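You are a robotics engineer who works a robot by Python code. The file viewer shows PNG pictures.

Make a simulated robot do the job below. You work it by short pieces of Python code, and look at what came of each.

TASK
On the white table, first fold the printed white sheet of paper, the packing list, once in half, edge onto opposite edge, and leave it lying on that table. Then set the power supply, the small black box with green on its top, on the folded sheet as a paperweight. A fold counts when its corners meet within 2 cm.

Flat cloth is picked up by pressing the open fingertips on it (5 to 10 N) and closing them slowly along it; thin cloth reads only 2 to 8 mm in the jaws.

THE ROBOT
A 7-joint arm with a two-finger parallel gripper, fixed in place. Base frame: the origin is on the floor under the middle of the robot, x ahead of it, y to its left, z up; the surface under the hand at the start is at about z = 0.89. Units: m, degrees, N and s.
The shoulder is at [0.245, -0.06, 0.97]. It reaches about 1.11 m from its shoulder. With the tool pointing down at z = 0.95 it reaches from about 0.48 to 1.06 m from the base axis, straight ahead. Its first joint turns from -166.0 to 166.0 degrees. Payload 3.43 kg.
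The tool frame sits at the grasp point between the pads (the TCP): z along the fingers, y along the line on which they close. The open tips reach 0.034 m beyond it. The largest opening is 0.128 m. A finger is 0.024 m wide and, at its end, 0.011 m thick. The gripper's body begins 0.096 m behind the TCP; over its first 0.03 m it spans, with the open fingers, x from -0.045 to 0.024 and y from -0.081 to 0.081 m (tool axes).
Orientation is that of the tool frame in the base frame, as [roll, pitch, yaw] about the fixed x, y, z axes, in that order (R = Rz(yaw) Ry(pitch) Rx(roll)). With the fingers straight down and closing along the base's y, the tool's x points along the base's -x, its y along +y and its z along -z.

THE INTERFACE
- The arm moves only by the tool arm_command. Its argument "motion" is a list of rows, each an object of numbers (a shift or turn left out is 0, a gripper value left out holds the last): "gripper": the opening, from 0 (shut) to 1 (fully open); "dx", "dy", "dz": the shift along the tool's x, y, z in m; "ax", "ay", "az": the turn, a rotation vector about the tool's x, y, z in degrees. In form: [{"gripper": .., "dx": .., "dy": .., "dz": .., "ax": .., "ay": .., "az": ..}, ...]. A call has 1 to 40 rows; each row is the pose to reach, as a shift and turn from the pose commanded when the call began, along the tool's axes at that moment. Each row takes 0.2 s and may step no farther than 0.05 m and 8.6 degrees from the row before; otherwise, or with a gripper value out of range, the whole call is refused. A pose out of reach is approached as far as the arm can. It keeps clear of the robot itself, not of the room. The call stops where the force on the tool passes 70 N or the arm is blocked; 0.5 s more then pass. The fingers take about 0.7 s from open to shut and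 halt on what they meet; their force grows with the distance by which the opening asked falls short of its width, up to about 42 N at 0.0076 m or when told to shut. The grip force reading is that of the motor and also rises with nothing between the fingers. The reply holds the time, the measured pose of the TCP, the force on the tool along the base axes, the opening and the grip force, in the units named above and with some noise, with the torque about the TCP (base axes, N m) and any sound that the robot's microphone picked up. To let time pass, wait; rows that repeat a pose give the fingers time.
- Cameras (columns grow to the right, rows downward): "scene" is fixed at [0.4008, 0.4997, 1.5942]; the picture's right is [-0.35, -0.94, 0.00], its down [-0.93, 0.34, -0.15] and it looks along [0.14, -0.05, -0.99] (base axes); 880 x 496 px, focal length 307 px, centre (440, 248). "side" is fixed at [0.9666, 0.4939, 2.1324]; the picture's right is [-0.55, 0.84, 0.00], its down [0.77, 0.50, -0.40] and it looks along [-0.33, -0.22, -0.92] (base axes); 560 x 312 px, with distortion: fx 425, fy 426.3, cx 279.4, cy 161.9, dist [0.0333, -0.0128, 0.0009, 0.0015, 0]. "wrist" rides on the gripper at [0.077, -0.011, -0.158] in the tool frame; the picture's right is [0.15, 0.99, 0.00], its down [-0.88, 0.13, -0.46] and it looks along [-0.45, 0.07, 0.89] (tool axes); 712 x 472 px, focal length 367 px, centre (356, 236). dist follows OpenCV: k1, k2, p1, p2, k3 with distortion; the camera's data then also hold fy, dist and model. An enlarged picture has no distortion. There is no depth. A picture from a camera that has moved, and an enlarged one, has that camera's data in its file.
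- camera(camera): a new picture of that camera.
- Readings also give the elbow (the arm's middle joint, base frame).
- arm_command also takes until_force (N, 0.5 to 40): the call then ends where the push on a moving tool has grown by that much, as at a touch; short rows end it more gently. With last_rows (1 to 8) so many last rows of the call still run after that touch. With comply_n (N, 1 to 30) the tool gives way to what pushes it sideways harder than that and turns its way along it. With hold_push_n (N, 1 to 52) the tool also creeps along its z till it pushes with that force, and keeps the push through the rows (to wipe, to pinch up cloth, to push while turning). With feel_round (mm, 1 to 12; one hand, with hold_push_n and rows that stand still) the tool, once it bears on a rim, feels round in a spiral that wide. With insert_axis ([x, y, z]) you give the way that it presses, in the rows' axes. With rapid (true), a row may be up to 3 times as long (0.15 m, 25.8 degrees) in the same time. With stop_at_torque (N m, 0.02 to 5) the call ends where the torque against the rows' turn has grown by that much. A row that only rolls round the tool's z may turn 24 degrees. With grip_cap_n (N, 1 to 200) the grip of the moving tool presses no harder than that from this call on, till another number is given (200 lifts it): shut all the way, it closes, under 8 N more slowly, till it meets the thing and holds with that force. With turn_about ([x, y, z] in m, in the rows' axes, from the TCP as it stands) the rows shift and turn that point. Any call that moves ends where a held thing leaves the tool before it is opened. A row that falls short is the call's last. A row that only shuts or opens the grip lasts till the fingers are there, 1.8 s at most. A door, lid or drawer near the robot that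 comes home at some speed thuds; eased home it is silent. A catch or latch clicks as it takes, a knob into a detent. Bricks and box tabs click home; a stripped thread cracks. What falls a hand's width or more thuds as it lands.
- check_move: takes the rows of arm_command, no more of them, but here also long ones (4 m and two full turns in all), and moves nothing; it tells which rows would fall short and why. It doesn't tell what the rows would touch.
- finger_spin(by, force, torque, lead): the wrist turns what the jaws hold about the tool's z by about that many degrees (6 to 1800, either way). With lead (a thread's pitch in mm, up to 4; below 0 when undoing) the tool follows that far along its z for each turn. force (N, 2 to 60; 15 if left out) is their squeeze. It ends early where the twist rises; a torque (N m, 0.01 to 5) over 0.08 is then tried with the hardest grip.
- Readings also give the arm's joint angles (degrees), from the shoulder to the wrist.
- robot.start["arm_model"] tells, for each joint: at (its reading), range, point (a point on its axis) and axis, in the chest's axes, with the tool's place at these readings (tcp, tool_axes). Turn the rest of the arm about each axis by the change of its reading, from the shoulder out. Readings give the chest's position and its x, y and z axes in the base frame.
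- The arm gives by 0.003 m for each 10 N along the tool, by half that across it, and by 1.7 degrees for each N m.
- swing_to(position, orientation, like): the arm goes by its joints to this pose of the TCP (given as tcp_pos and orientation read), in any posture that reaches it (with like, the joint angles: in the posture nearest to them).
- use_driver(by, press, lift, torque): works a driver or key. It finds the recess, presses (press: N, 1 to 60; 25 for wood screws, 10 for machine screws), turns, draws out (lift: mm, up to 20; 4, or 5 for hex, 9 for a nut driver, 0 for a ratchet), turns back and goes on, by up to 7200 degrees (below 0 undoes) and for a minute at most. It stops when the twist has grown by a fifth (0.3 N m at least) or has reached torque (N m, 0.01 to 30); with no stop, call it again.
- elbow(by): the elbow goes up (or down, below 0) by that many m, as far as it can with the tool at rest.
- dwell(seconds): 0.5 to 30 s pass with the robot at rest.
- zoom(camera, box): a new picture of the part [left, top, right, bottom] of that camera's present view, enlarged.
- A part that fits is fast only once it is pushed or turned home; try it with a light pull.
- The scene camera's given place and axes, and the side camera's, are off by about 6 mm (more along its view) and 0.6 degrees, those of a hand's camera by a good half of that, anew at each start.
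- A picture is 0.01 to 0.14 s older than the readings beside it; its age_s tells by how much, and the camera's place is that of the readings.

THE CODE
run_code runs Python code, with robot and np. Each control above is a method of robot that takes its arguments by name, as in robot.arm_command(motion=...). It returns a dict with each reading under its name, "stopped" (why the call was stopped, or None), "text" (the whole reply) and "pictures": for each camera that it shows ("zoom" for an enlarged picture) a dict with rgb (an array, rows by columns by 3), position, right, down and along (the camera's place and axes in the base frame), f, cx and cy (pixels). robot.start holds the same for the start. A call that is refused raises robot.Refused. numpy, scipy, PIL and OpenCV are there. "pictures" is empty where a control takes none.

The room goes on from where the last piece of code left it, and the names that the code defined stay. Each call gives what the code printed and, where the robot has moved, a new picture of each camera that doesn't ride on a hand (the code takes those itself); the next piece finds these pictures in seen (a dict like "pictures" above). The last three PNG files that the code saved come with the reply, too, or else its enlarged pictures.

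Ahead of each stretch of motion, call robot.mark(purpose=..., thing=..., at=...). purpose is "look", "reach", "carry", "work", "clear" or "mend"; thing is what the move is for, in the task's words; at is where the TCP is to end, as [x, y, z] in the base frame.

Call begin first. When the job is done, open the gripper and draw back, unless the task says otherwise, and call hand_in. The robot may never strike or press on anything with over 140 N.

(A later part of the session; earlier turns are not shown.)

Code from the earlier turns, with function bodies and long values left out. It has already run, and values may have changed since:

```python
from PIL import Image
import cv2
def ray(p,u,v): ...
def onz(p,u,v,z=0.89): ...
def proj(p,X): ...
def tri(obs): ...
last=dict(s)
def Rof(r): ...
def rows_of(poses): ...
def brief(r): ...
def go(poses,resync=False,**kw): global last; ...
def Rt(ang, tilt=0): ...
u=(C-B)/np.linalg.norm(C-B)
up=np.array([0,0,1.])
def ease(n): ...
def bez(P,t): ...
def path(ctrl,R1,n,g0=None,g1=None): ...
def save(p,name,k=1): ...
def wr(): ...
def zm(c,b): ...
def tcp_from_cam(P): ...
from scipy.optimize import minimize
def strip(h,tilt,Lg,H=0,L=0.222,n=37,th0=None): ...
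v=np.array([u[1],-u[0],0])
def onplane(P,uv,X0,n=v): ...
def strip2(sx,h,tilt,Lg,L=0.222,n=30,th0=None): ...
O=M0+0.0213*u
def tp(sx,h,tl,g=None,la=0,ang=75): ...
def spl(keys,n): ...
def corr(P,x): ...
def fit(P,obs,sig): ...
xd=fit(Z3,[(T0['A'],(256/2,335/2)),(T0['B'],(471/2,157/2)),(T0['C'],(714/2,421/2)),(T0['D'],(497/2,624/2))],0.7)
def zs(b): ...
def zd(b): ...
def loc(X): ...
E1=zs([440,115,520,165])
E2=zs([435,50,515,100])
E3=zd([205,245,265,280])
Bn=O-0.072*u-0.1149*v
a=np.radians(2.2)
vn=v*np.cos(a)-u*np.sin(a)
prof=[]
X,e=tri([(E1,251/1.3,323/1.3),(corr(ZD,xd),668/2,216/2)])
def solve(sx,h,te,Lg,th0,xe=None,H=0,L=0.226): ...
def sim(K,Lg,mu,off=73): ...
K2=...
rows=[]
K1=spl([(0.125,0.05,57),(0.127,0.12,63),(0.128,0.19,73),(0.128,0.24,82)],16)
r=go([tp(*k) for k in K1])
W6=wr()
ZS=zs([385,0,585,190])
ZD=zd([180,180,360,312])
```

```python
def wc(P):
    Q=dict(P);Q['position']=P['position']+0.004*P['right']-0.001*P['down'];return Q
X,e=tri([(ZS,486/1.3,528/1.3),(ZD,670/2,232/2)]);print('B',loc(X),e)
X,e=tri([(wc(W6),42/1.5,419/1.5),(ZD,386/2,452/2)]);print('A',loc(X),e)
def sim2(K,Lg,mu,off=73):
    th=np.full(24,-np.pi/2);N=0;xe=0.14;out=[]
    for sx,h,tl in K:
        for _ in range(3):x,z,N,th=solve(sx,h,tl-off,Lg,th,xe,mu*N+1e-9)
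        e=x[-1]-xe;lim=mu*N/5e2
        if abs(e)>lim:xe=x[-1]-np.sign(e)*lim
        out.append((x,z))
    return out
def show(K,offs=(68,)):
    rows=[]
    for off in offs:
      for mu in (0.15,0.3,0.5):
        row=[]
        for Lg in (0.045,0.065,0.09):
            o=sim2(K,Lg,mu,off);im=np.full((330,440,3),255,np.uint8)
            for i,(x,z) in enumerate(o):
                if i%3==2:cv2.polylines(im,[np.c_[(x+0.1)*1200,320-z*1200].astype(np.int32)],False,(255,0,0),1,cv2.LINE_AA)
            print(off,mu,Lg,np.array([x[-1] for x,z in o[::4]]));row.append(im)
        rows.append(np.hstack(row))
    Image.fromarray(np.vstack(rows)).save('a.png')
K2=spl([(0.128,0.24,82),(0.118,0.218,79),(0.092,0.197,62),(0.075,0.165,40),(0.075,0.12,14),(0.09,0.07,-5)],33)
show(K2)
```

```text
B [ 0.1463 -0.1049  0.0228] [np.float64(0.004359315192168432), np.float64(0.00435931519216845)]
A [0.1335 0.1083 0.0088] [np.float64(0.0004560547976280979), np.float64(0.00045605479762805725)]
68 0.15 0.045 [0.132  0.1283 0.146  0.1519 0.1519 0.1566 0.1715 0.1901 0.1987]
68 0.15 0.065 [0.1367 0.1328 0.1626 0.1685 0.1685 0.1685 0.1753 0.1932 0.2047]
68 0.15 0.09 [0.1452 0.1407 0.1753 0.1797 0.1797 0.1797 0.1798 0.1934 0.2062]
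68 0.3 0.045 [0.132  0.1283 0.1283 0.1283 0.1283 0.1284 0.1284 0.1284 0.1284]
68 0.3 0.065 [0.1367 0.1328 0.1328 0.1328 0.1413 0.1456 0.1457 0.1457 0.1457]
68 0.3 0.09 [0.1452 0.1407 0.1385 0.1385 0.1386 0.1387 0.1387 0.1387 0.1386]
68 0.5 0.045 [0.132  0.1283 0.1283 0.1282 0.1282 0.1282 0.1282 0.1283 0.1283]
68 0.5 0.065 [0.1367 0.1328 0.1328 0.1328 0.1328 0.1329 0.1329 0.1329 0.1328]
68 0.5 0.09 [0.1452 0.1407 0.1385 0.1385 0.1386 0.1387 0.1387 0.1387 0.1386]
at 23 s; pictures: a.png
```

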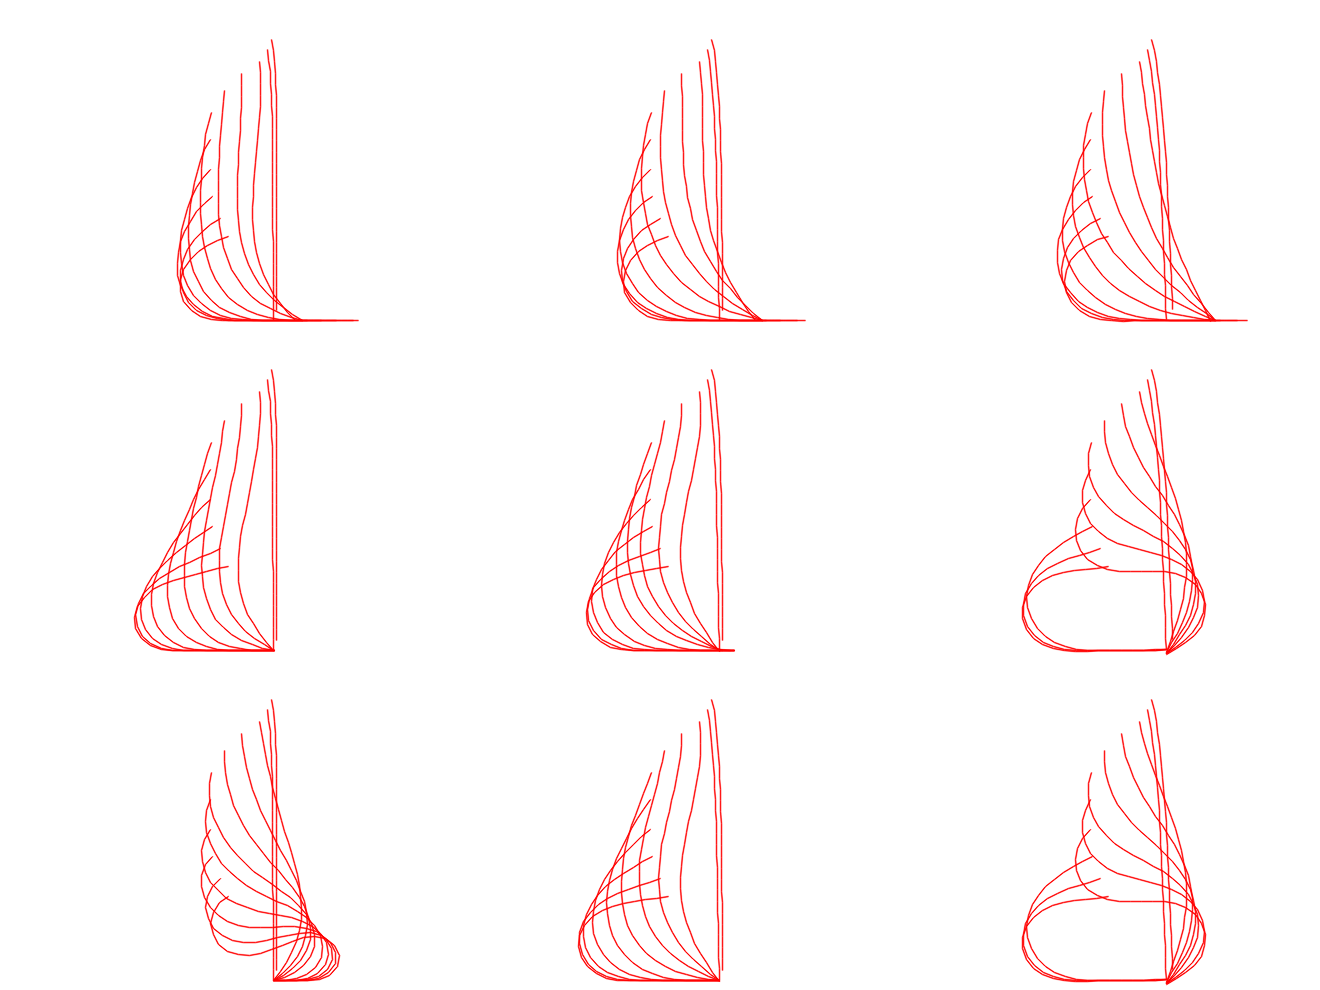

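```python
K2=spl([(0.128,0.24,82),(0.116,0.227,74),(0.085,0.216,68),(0.058,0.195,56),(0.048,0.16,35),(0.055,0.115,12),(0.075,0.07,-5)],36)
show(K2-[0,0.003,0],offs=(70,))
```

```text
70 0.15 0.045 [0.131  0.1253 0.1228 0.1228 0.1228 0.1228 0.1366 0.1586 0.1776]
70 0.15 0.065 [0.1349 0.1278 0.125  0.1295 0.1303 0.1324 0.1425 0.1614 0.1807]
70 0.15 0.09 [0.1417 0.1322 0.1257 0.14   0.1404 0.1411 0.1459 0.1619 0.1807]
70 0.3 0.045 [0.131  0.1253 0.1228 0.1228 0.1228 0.1228 0.1229 0.1229 0.1229]
70 0.3 0.065 [0.1349 0.1278 0.125  0.125  0.125  0.125  0.125  0.125  0.125 ]
70 0.3 0.09 [0.1417 0.1322 0.1258 0.1258 0.1258 0.1262 0.1304 0.1305 0.1304]
70 0.5 0.045 [0.131  0.1253 0.1228 0.1228 0.1228 0.1228 0.1229 0.1229 0.1229]
70 0.5 0.065 [0.1349 0.1278 0.125  0.125  0.125  0.125  0.125  0.125  0.125 ]
70 0.5 0.09 [0.1417 0.1322 0.1258 0.1259 0.1259 0.1259 0.1259 0.126  0.1259]
at 23 s; pictures: a.png
```

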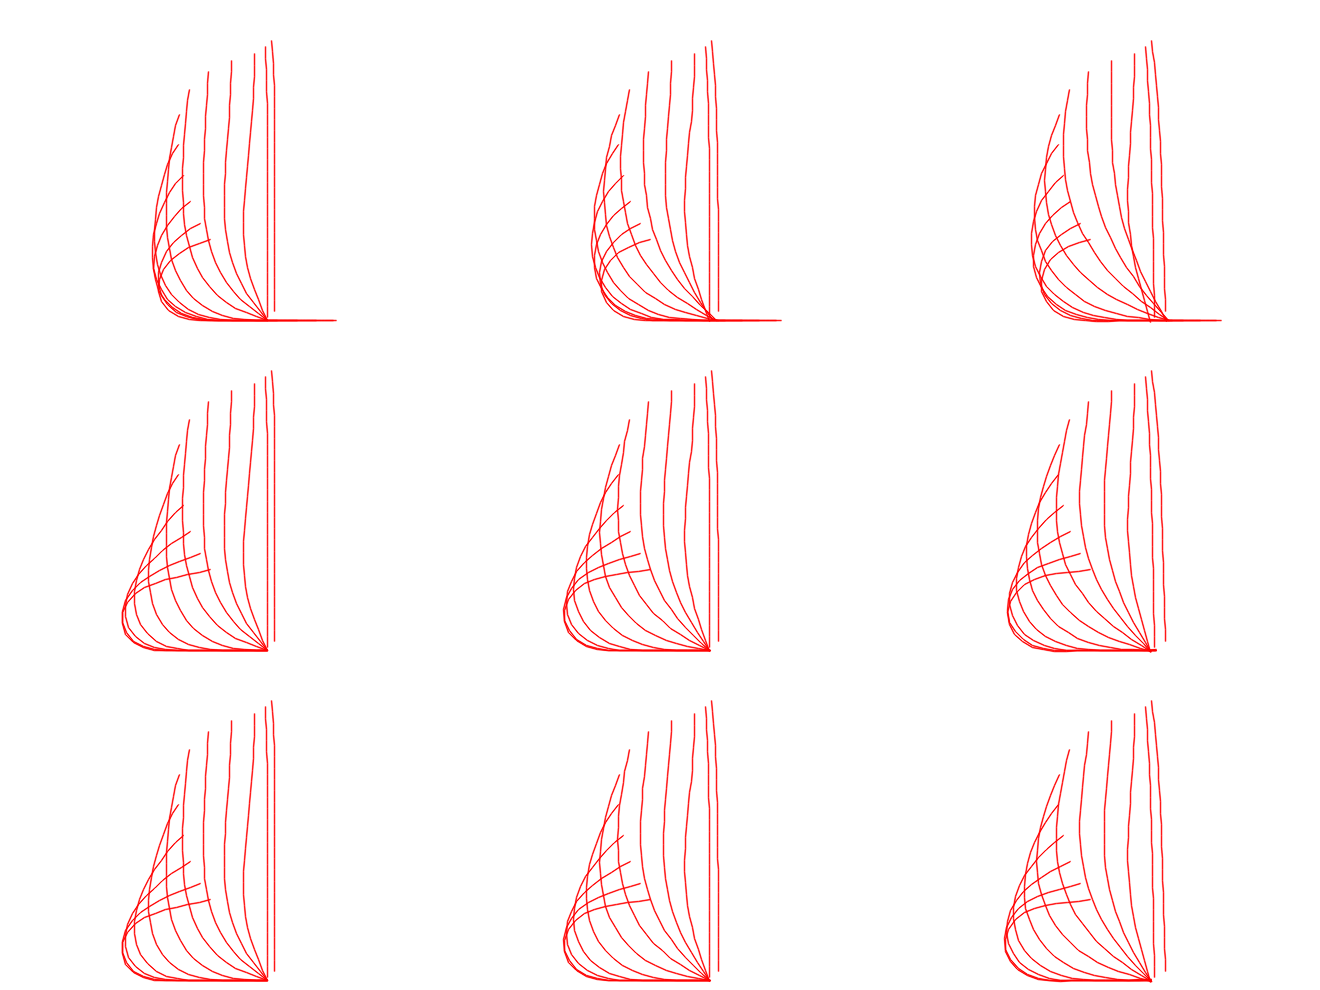

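```python
K2a=spl([(0.128,0.24,82),(0.116,0.227,74),(0.085,0.216,68),(0.058,0.195,56),(0.048,0.16,35)],20)
robot.mark(purpose='work',thing='packing list',at=tp(0.095,0.0,0)[0].tolist())
r=go([tp(*k) for k in K2a]);print(r['elbow'])
W7=wr();save(W7,'a.png',1.5)
ZS=zs([385,0,585,190]);save(ZS,'b.png',1.3)
ZD=zd([160,160,340,292]);save(ZD,'c.png',2)
```

```text
{'time_s': 27.1, 'tcp_pos': [0.759, 0.2147, 1.0805], 'orientation': [145.0, 0.1, 164.7], 'force': [-0.1, 0.2, 0.6], 'ft_torque': [0.02, -0.02, -0.02], 'opening': 0.0047, 'grasp_force': 0.1, 'joint angles': [10.1, 9.1, 22.9, 106.1, -37.0, 40.8, 57.7], 'stopped': None}
["joints allow a turn about the tool's z of: [120.0, -230.0]"]
[0.3547, -0.0632, 1.414]
at 27 s; pictures: scene, side, a.png, b.png, c.png
```

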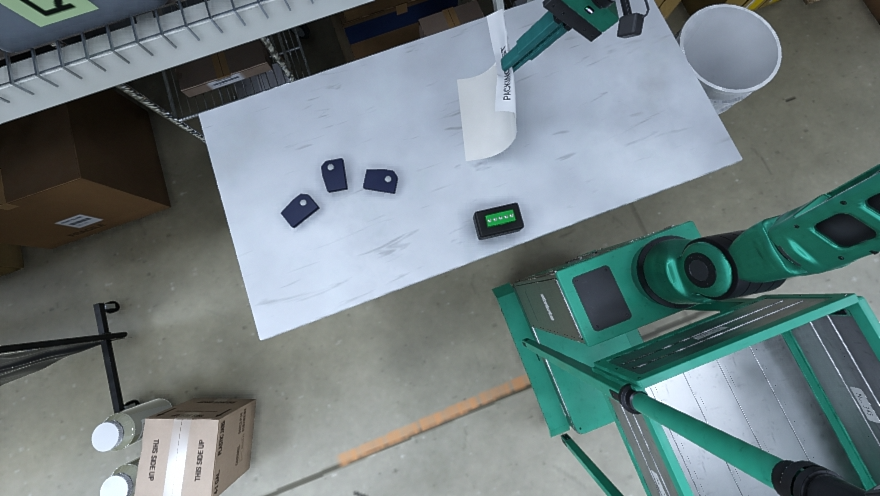

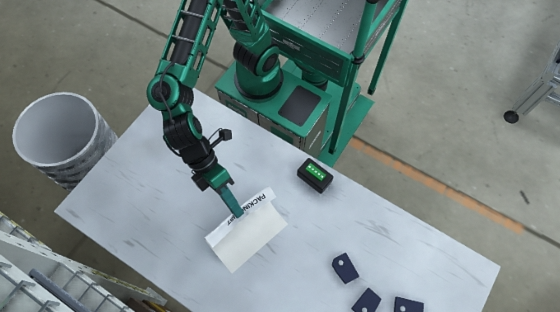

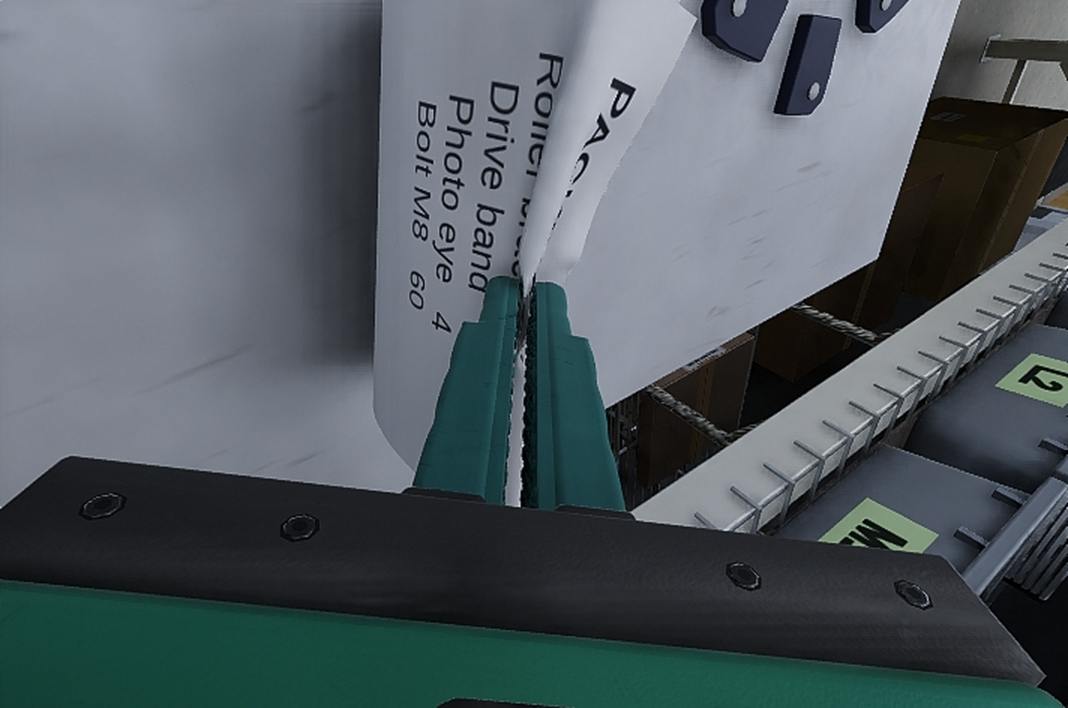

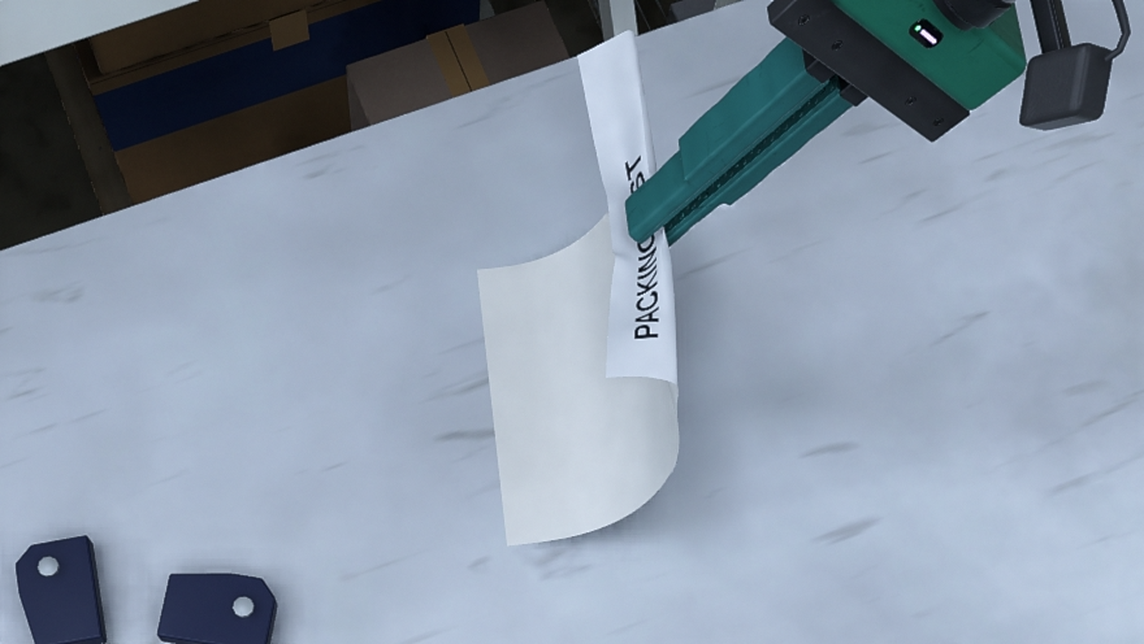

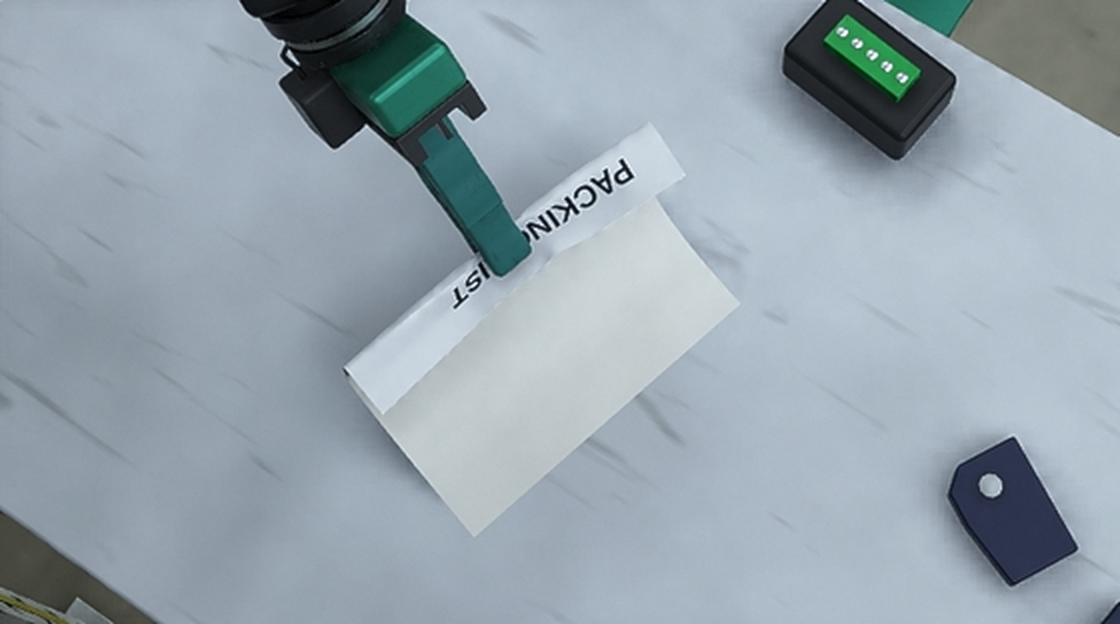

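```python
Bn=onz(ZS,507/1.3,545/1.3,.891);An=onz(ZS,477/1.3,269/1.3,.891)
print(loc(Bn),loc(An),loc(onz(ZD,740/2,303/2,.891)),loc(onz(ZD,474/2,537/2,.891)))
X,e=tri([(ZS,606/1.3,377/1.3),(ZD,686/2,175/2)]);print('C',loc(X),e);Cn=X
X,e=tri([(ZS,577/1.3,56/1.3),(ZD,383/2,414/2)]);print('D',loc(X),e)
n_=np.cross(Cn-Bn,u);n_/=np.linalg.norm(n_)
prof=np.array([loc(onplane(ZS,np.array(uv)/1.3,Bn,n_)) for uv in [(545,541),(590,533),(625,518),(655,496),(673,470),(679,440)]])
print(prof)
for Lg in (0.03,0.04,0.05,0.06,0.07,0.09):
  out=[]
  for te in (-40,-30,-20):
    th=np.linspace(np.radians(-90+te),0,30)
    x,z,N,th=solve(0.048,0.16,te,Lg,th,loc(Bn)[0],10,L=0.228)
    xx=np.interp(np.linspace(0,30,600),np.arange(31),x);zz=np.interp(np.linspace(0,30,600),np.arange(31),z)
    out.append(np.sqrt(np.mean([np.min((xx-p[0])**2+(zz-p[2])**2) for p in prof])))
  print(Lg,np.array(out))
```

```text
[ 0.1262 -0.1073 -0.0005] [ 0.1253  0.1076 -0.0005] [ 0.1255 -0.1082 -0.0005] [ 0.1253  0.1076 -0.0005]
C [ 0.0861 -0.1     0.1811] [np.float64(0.0004170042271133094), np.float64(0.0004170042271132709)]
D [0.0757 0.1059 0.1706] [np.float64(0.0006133233493962832), np.float64(0.0006133233493962177)]
[[ 0.0994 -0.1073  0.0003]
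 [ 0.0686 -0.1071  0.0061]
 [ 0.0473 -0.1064  0.0231]
 [ 0.0323 -0.1053  0.0494]
 [ 0.0275 -0.1041  0.08  ]
 [ 0.0316 -0.1027  0.1136]]
0.03 [0.0062 0.0068 0.0074]
0.04 [0.0032 0.0039 0.0048]
0.05 [0.0017 0.002  0.003 ]
0.06 [0.0022 0.0014 0.0019]
0.07 [0.0035 0.002  0.0015]
0.09 [0.0052 0.0034 0.002 ]
at 27 s; pictures: none, as the robot has not moved
```

```python
K3=spl([(0.048,0.16,35),(0.056,0.113,13),(0.078,0.066,-2),(0.100,0.033,-4),(0.111,0.011,-3)],22)
robot.mark(purpose='work',thing='packing list',at=tp(0.113,0.0,-3)[0].tolist())
r=go([tp(*k) for k in K3]);print(r['elbow'])
W8=wr();save(W8,'a.png',1.5)
ZS=zs([425,60,565,175]);save(ZS,'b.png',1.3)
ZD=zd([180,180,320,285]);save(ZD,'c.png',2)
```

```text
{'time_s': 32.3, 'tcp_pos': [0.7821, 0.2952, 0.9362], 'orientation': [-177.2, -0.1, 164.9], 'force': [0.2, 0.1, -0.3], 'ft_torque': [0.01, 0.01, 0.02], 'opening': 0.0047, 'grasp_force': 0.2, 'joint angles': [-30.8, 30.0, 9.3, 87.1, 15.7, 64.0, 39.9], 'stopped': None}
["joints allow a turn about the tool's z of: [170.0, -270.0]"]
[0.4669, 0.0797, 1.3411]
at 32 s; pictures: scene, side, a.png, b.png, c.png
```

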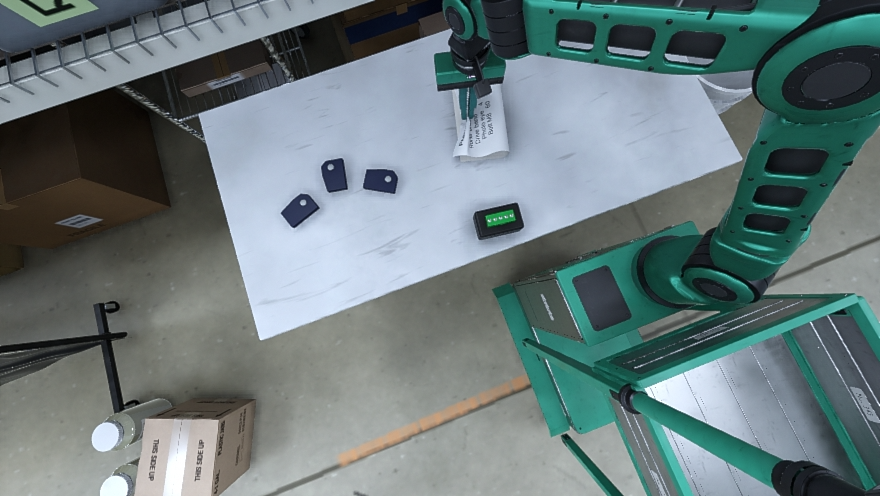

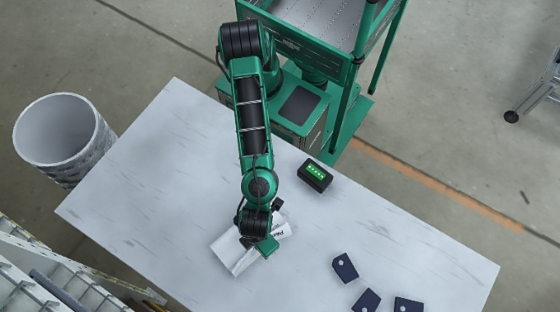

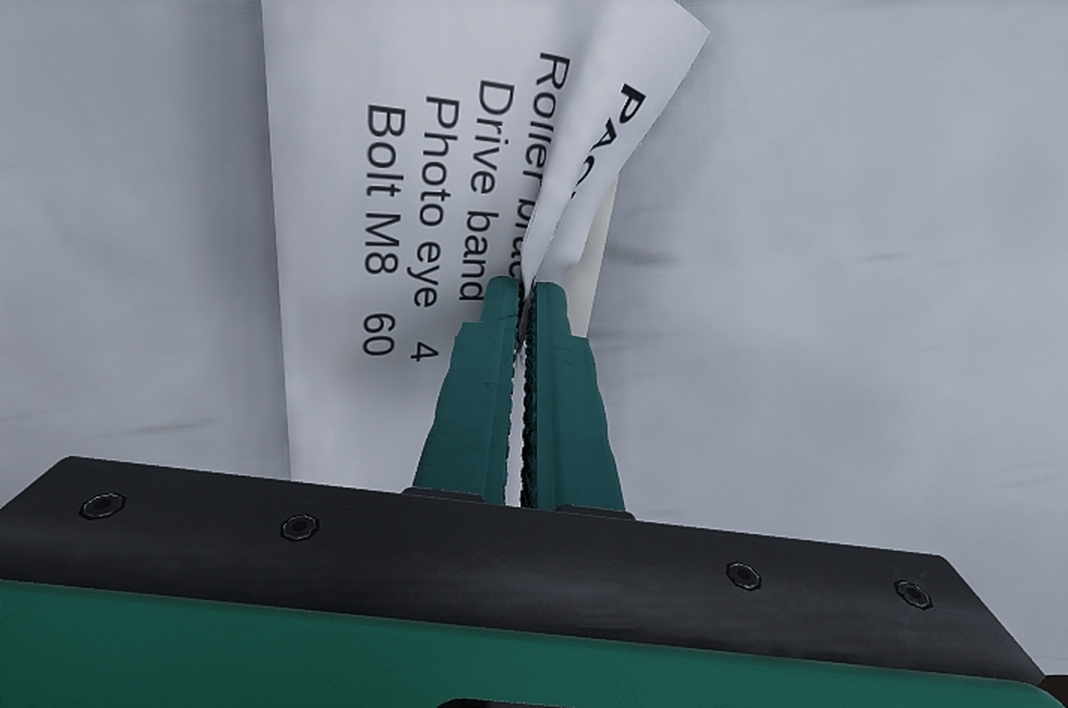

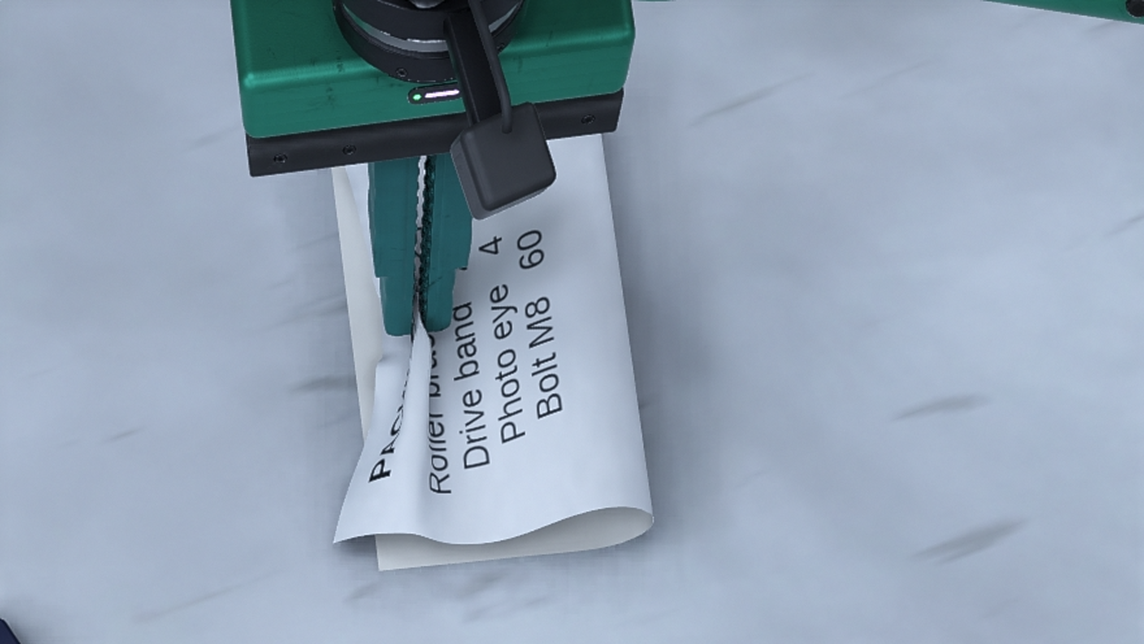

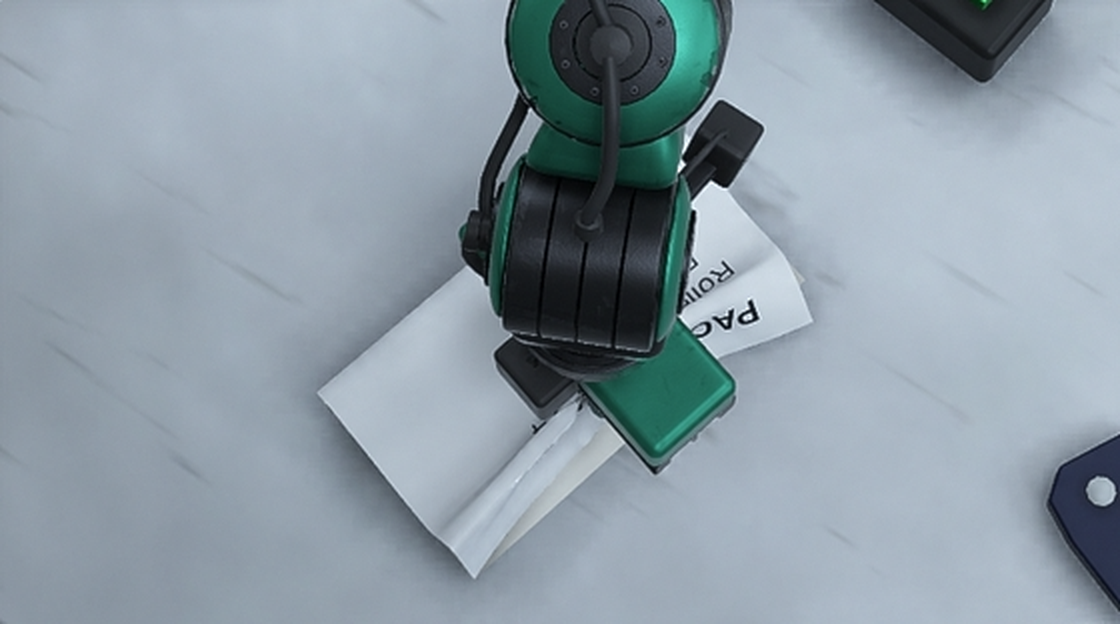

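```python
print('B',loc(onz(ZS,379/1.3,570.5/1.3,.891)),loc(onz(ZS,332/1.3,170/1.3,.891)),loc(onz(ZD,806/2,280/2,.891)),loc(onz(ZD,485/2,565/2,.891)))
print('wrist lower edge',loc(onz(wc(W8),617/1.5,180/1.5,.891)),loc(onz(wc(W8),587/1.5,335/1.5,.891)))
X,e=tri([(ZS,376/1.3,365/1.3),(wc(W8),581/1.5,255/1.5)]);print('flap',loc(X),e,loc(onz(wc(W8),581/1.5,255/1.5,.903)))
X,e=tri([(ZS,333/1.3,543/1.3),(ZD,812/2,321/2)]);print('C',loc(X),e)
print('tip',loc(np.array(last['tcp_pos'])+Rof(last).apply([0,0,.034])))
Wc=zm('wrist',[290,110,440,250]);save(Wc,'a.png',1.5)
save(zs([445,100,485,135]),'b.png')
```

```text
B [ 0.139  -0.109  -0.0005] [ 0.1402  0.0788 -0.0005] [ 0.1389 -0.1094 -0.0005] [ 0.139   0.0985 -0.0005]
wrist lower edge [ 0.1377 -0.0505 -0.0005] [ 0.1386  0.0107 -0.0005]
flap [ 0.1306 -0.0242  0.0126] [np.float64(0.0019039480899802242), np.float64(0.0019039480899804035)] [ 0.1291 -0.0251  0.0115]
C [ 0.1572 -0.0968  0.004 ] [np.float64(0.0002986714956409621), np.float64(0.00029867149564099366)]
tip [ 0.1111 -0.0001  0.0107]
at 32 s; pictures: a.png, b.png
```

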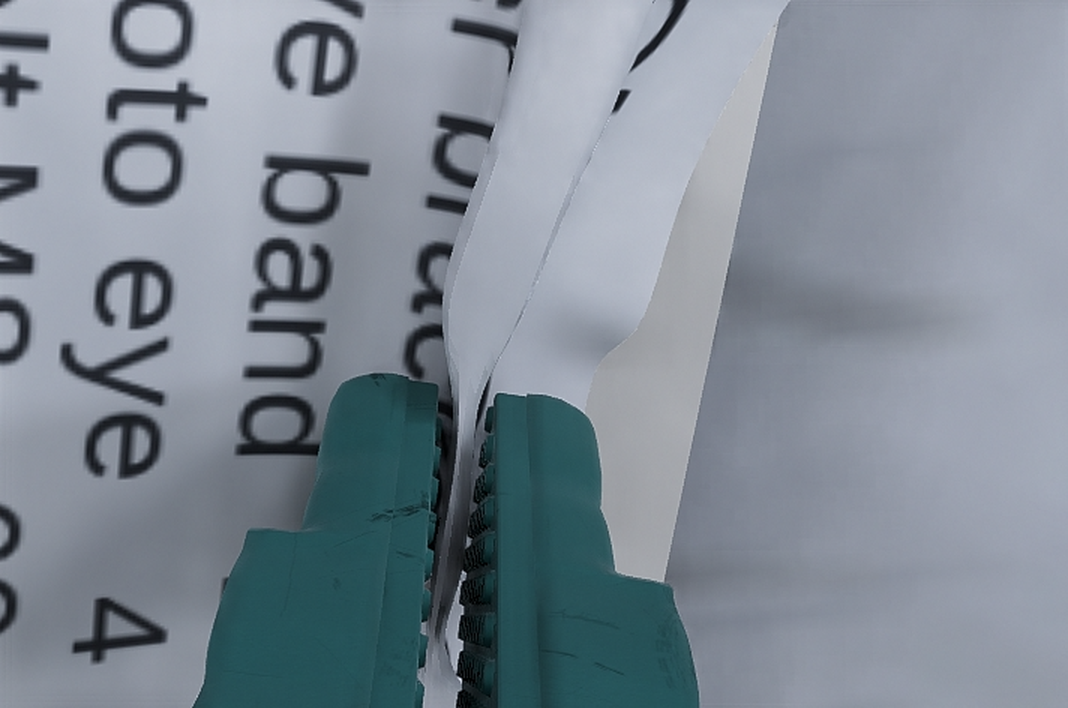

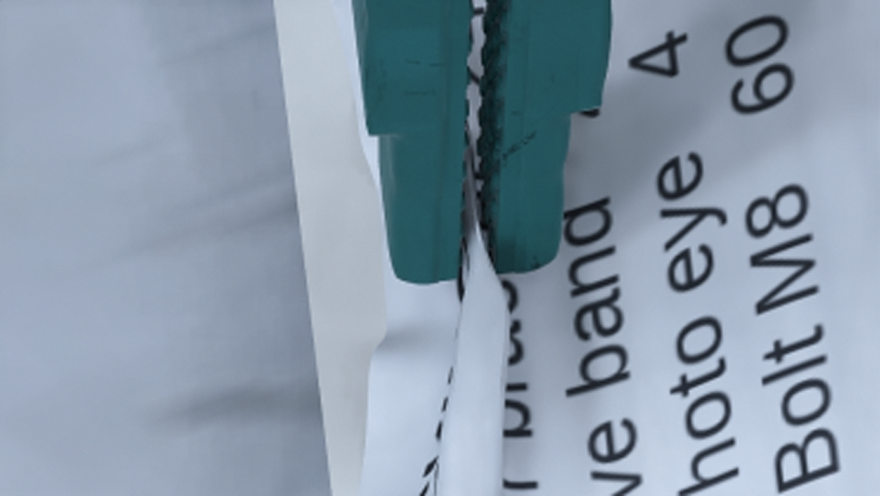

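```python
poses=[tp(0.1125,0.008,-2),tp(0.114,0.005,-1),tp(0.115,0.003,0),tp(0.115,0.0015,0),tp(0.115,0.0,0),tp(0.115,-0.0015,0),tp(0.115,-0.003,0)]
r=go(poses)
W9=wr();save(W9,'a.png',1.5)
ZS=zs([425,60,565,175]);save(ZS,'b.png',1.3)
ZD=zd([180,180,320,285]);save(ZD,'c.png',2)
```

```text
{'time_s': 34.0, 'tcp_pos': [0.7825, 0.2986, 0.9253], 'orientation': [179.8, 0.2, 165.0], 'force': [0.2, 0.0, 4.1], 'ft_torque': [-0.01, 0.07, 0.0], 'opening': 0.0048, 'grasp_force': 0.4, 'joint angles': [-27.7, 29.5, 12.3, 90.0, 12.9, 59.4, 42.1], 'stopped': None}
["joints allow a turn about the tool's z of: [160.0, -260.0]"]
at 34 s; pictures: scene, side, a.png, b.png, c.png
```

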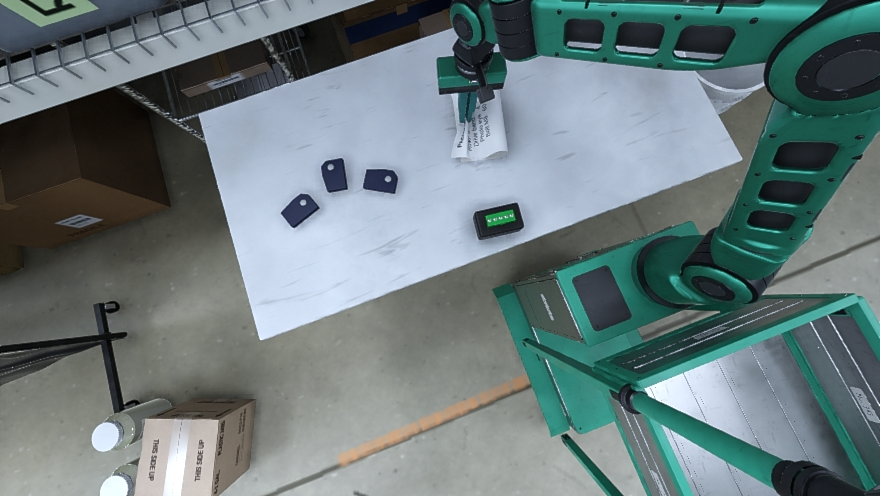

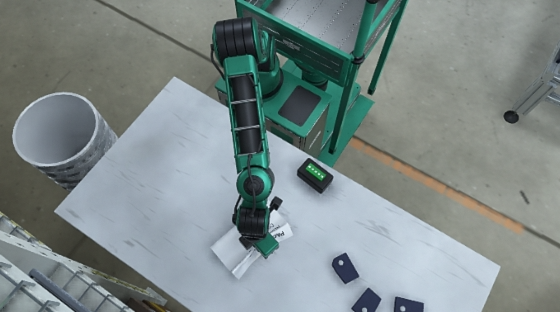

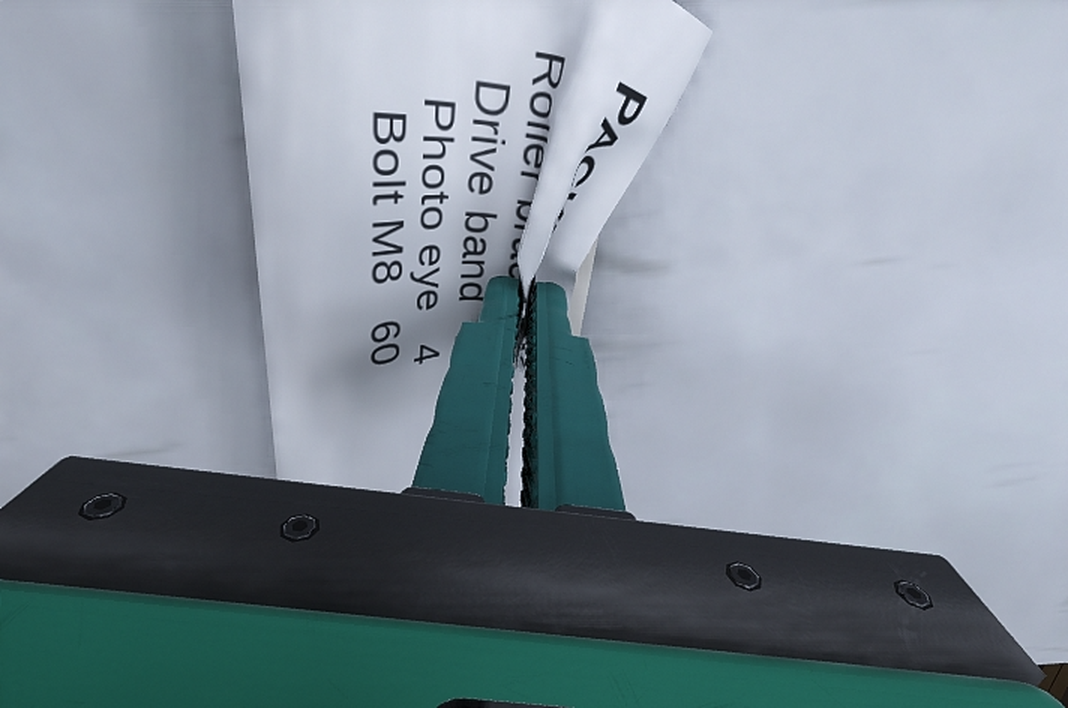

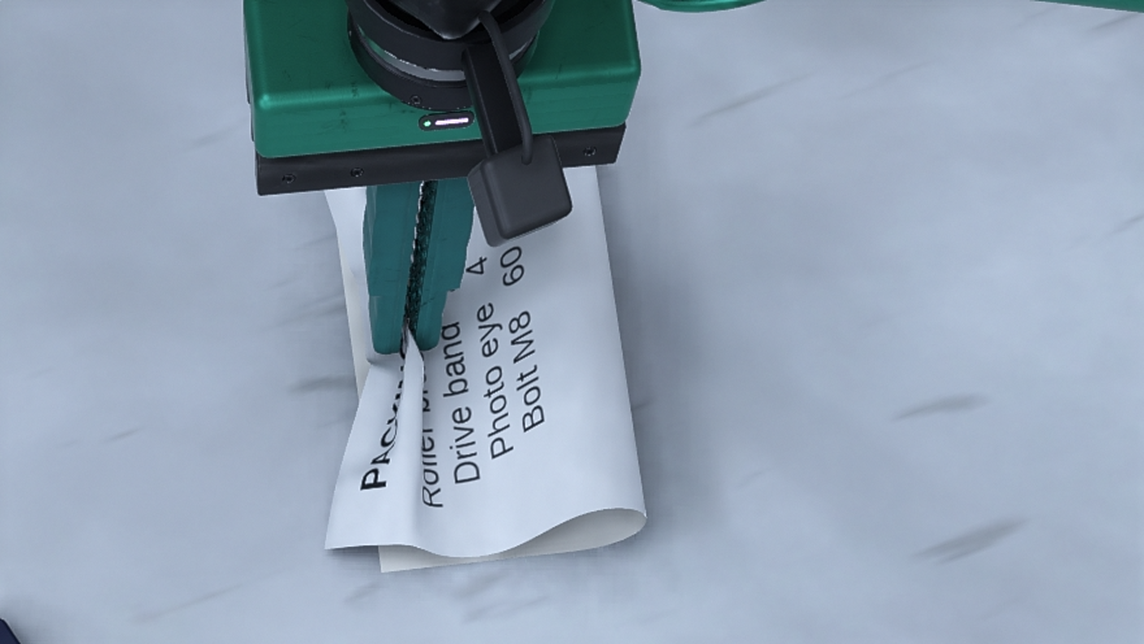

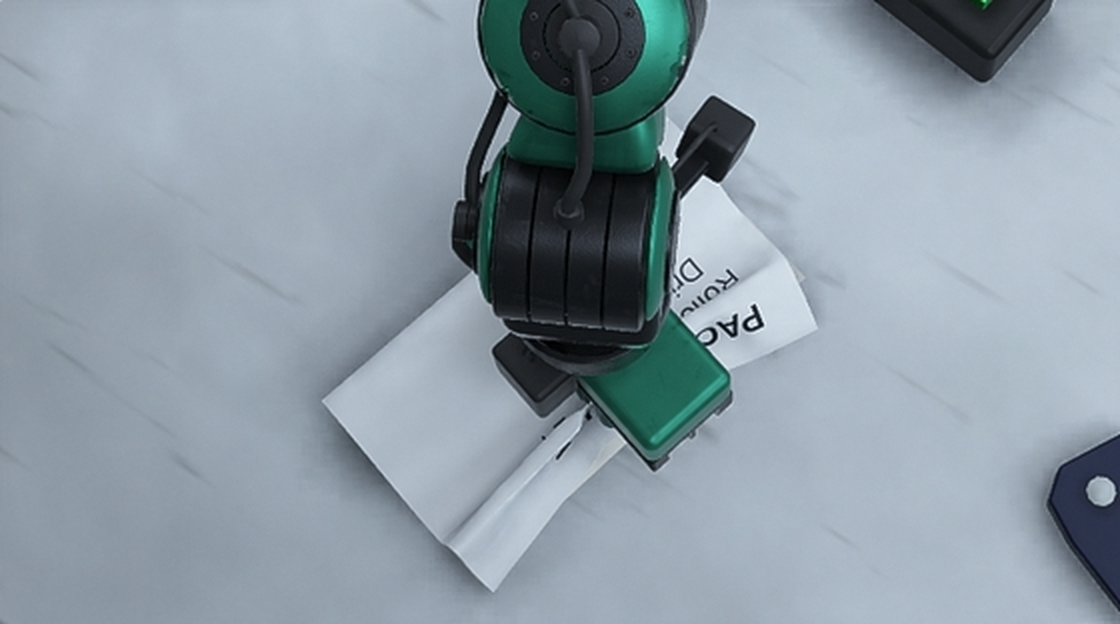

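```python
def pin(so,h,tl,g,gc=None,side=1,la=0):
    # pose with one fingertip (side +1: outer, -1: inner) held at s=so (its inner face), height h
    R=Rt(75,tl);return (O+u*so+v*la+up*h-R.apply([0,side*g/2,0.034]),R,g if gc is None else gc)
gs=np.linspace(0.005,0.05,11)
poses=[]
for i in range(11):
    g=gs[i];so=min(0.115+g/2,0.1225)
    poses.append(pin(so,-0.004,-0.5*i/10,g,gs[min(i+1,10)]))
robot.mark(purpose='work',thing='packing list',at=poses[-1][0].tolist())
r=go(poses)
W9=wr();save(W9,'a.png',1.5)
ZS=zs([425,60,565,175]);save(ZS,'b.png',1.3)
ZD=zd([180,180,320,285]);save(ZD,'c.png',2)
```

```text
{'time_s': 36.8, 'tcp_pos': [0.7776, 0.2817, 0.9248], 'orientation': [-179.6, 0.1, 165.0], 'force': [-0.1, 1.8, 7.8], 'ft_torque': [-0.12, 0.07, -0.02], 'opening': 0.0496, 'grasp_force': 0.1, 'joint angles': [-26.8, 28.4, 12.0, 92.0, 12.6, 59.1, 41.4], 'stopped': None}
["joints allow a turn about the tool's z of: [160.0, -260.0]"]
at 37 s; pictures: scene, side, a.png, b.png, c.png
```

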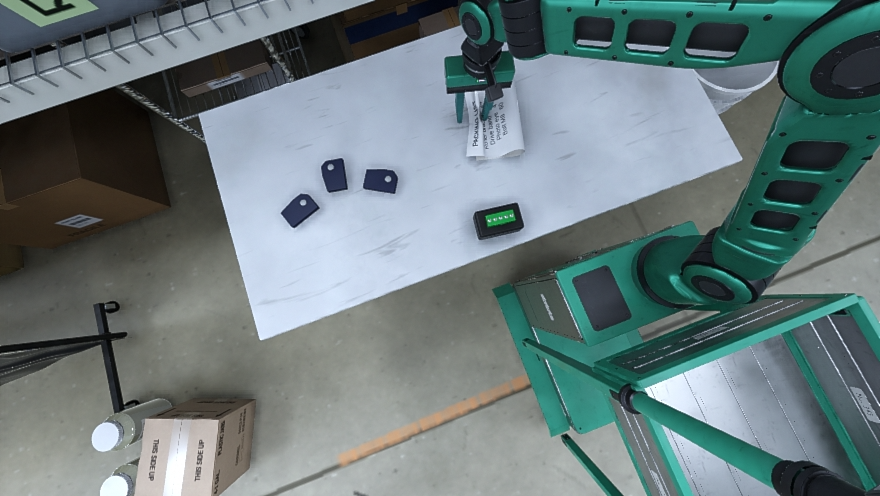

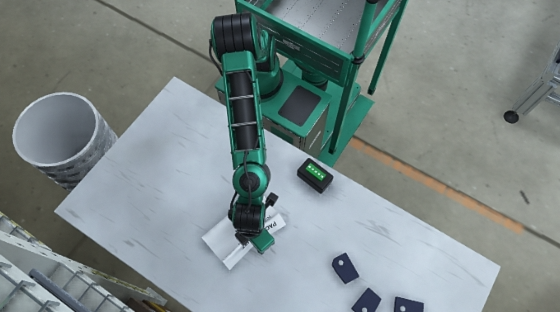

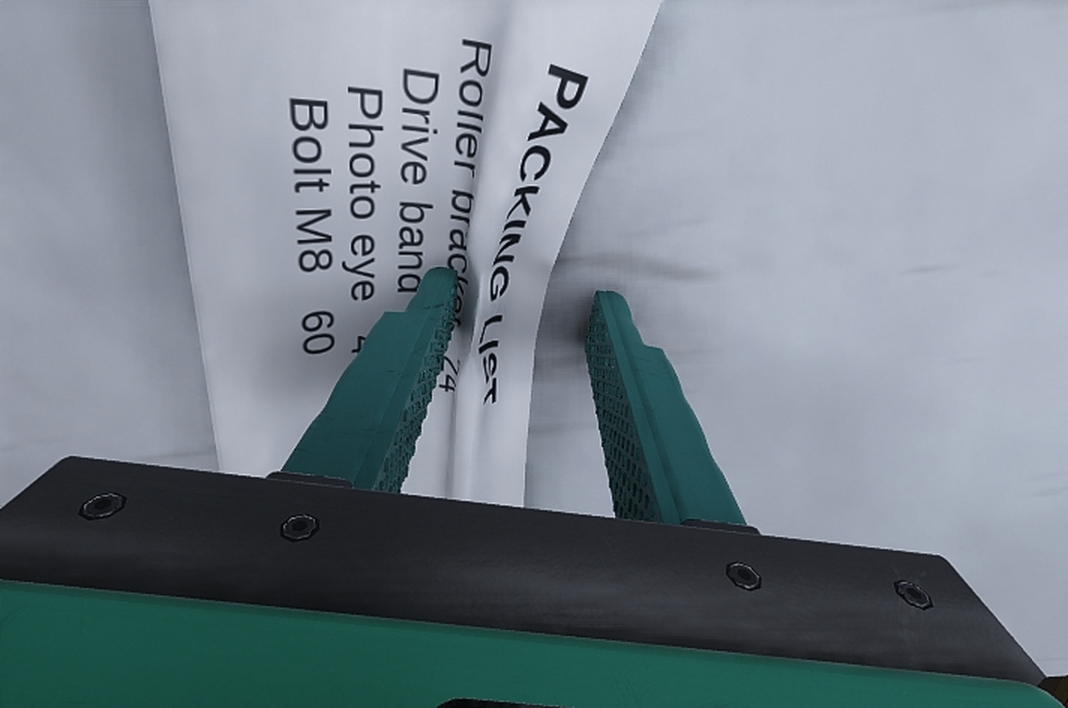

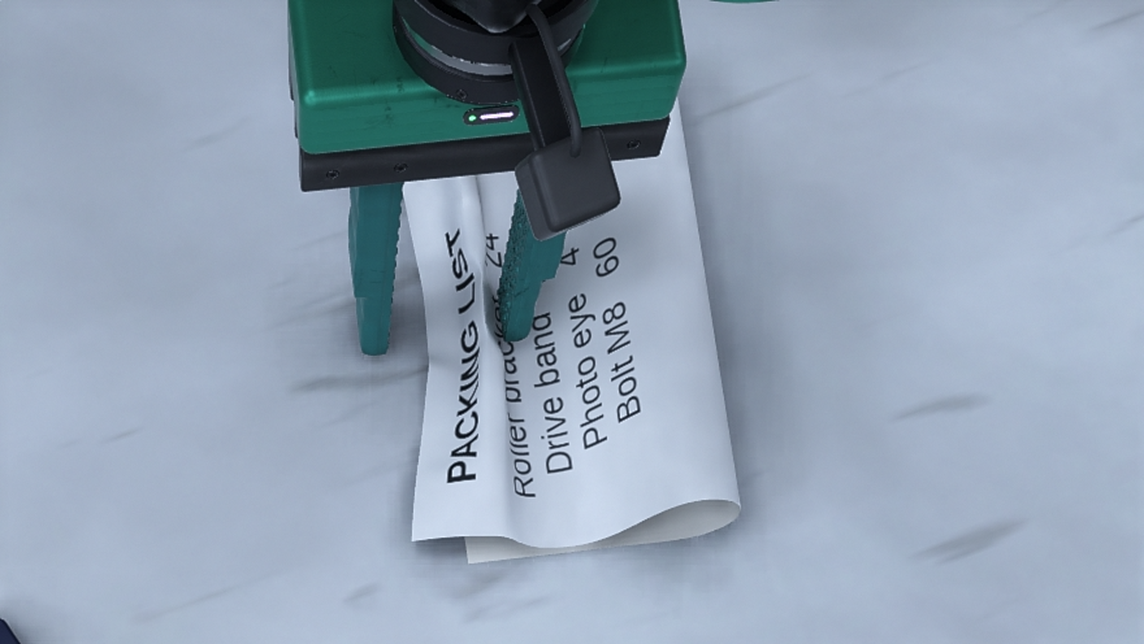

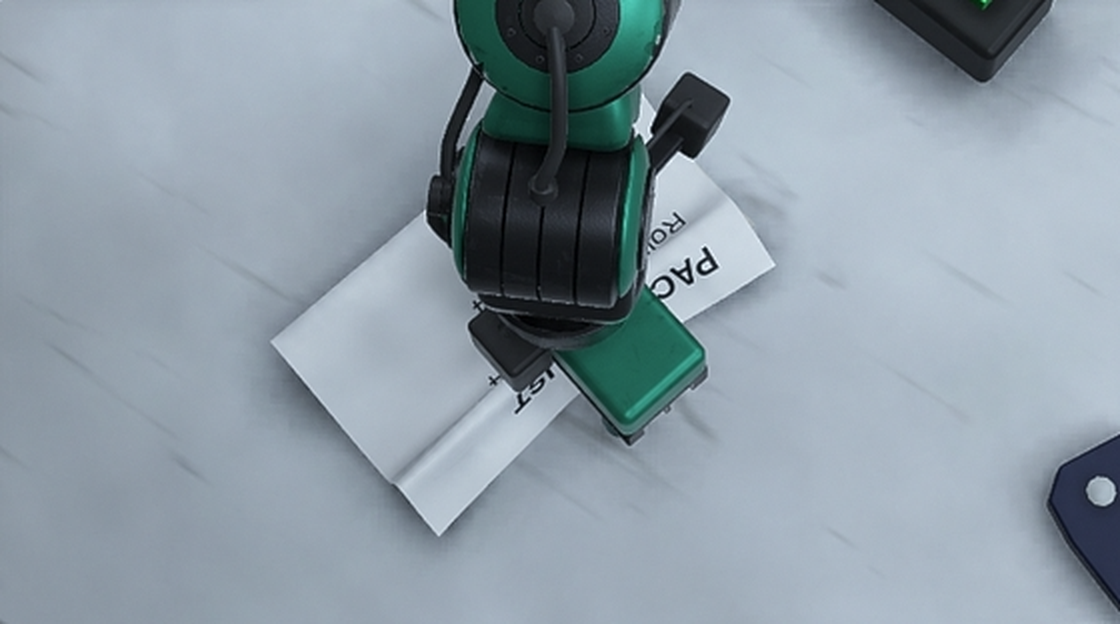

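```python
print('B',loc(onz(ZS,468/1.3,563.5/1.3,.891)))
X,e=tri([(ZS,411.5/1.3,541/1.3),(ZD,776/2,264/2)]);print('C',loc(X),e)
print('D?',loc(onz(ZD,439/2,536/2,.895)))
X,e=tri([(ZS,428/1.3,358/1.3),(wc(W9),552/1.5,273/1.5)]);print('mid edge',loc(X),e)
X,e=tri([(ZS,503/1.3,539/1.3),(ZD,733/2,196/2)]);print('ridge C side',loc(X),e)
F1=zs([455,95,505,135]);save(F1,'a.png',1.3)
F2=wc(zm('wrist',[260,100,420,290]));save(F2,'b.png',1.5)
F3=zs([460,130,530,170]);save(F3,'c.png',1.3)
```

```text
B [ 0.1011 -0.1095 -0.0005]
C [ 0.125  -0.1018  0.0097] [np.float64(0.0001757512287408242), np.float64(0.00017575122874075486)]
D? [0.1146 0.1064 0.0035]
mid edge [ 0.1073 -0.0159  0.0009] [np.float64(0.00107889647628795), np.float64(0.0010788964762879008)]
ridge C side [ 0.0872 -0.1078  0.0169] [np.float64(0.0010278186944480663), np.float64(0.0010278186944479818)]
at 37 s; pictures: a.png, b.png, c.png
```

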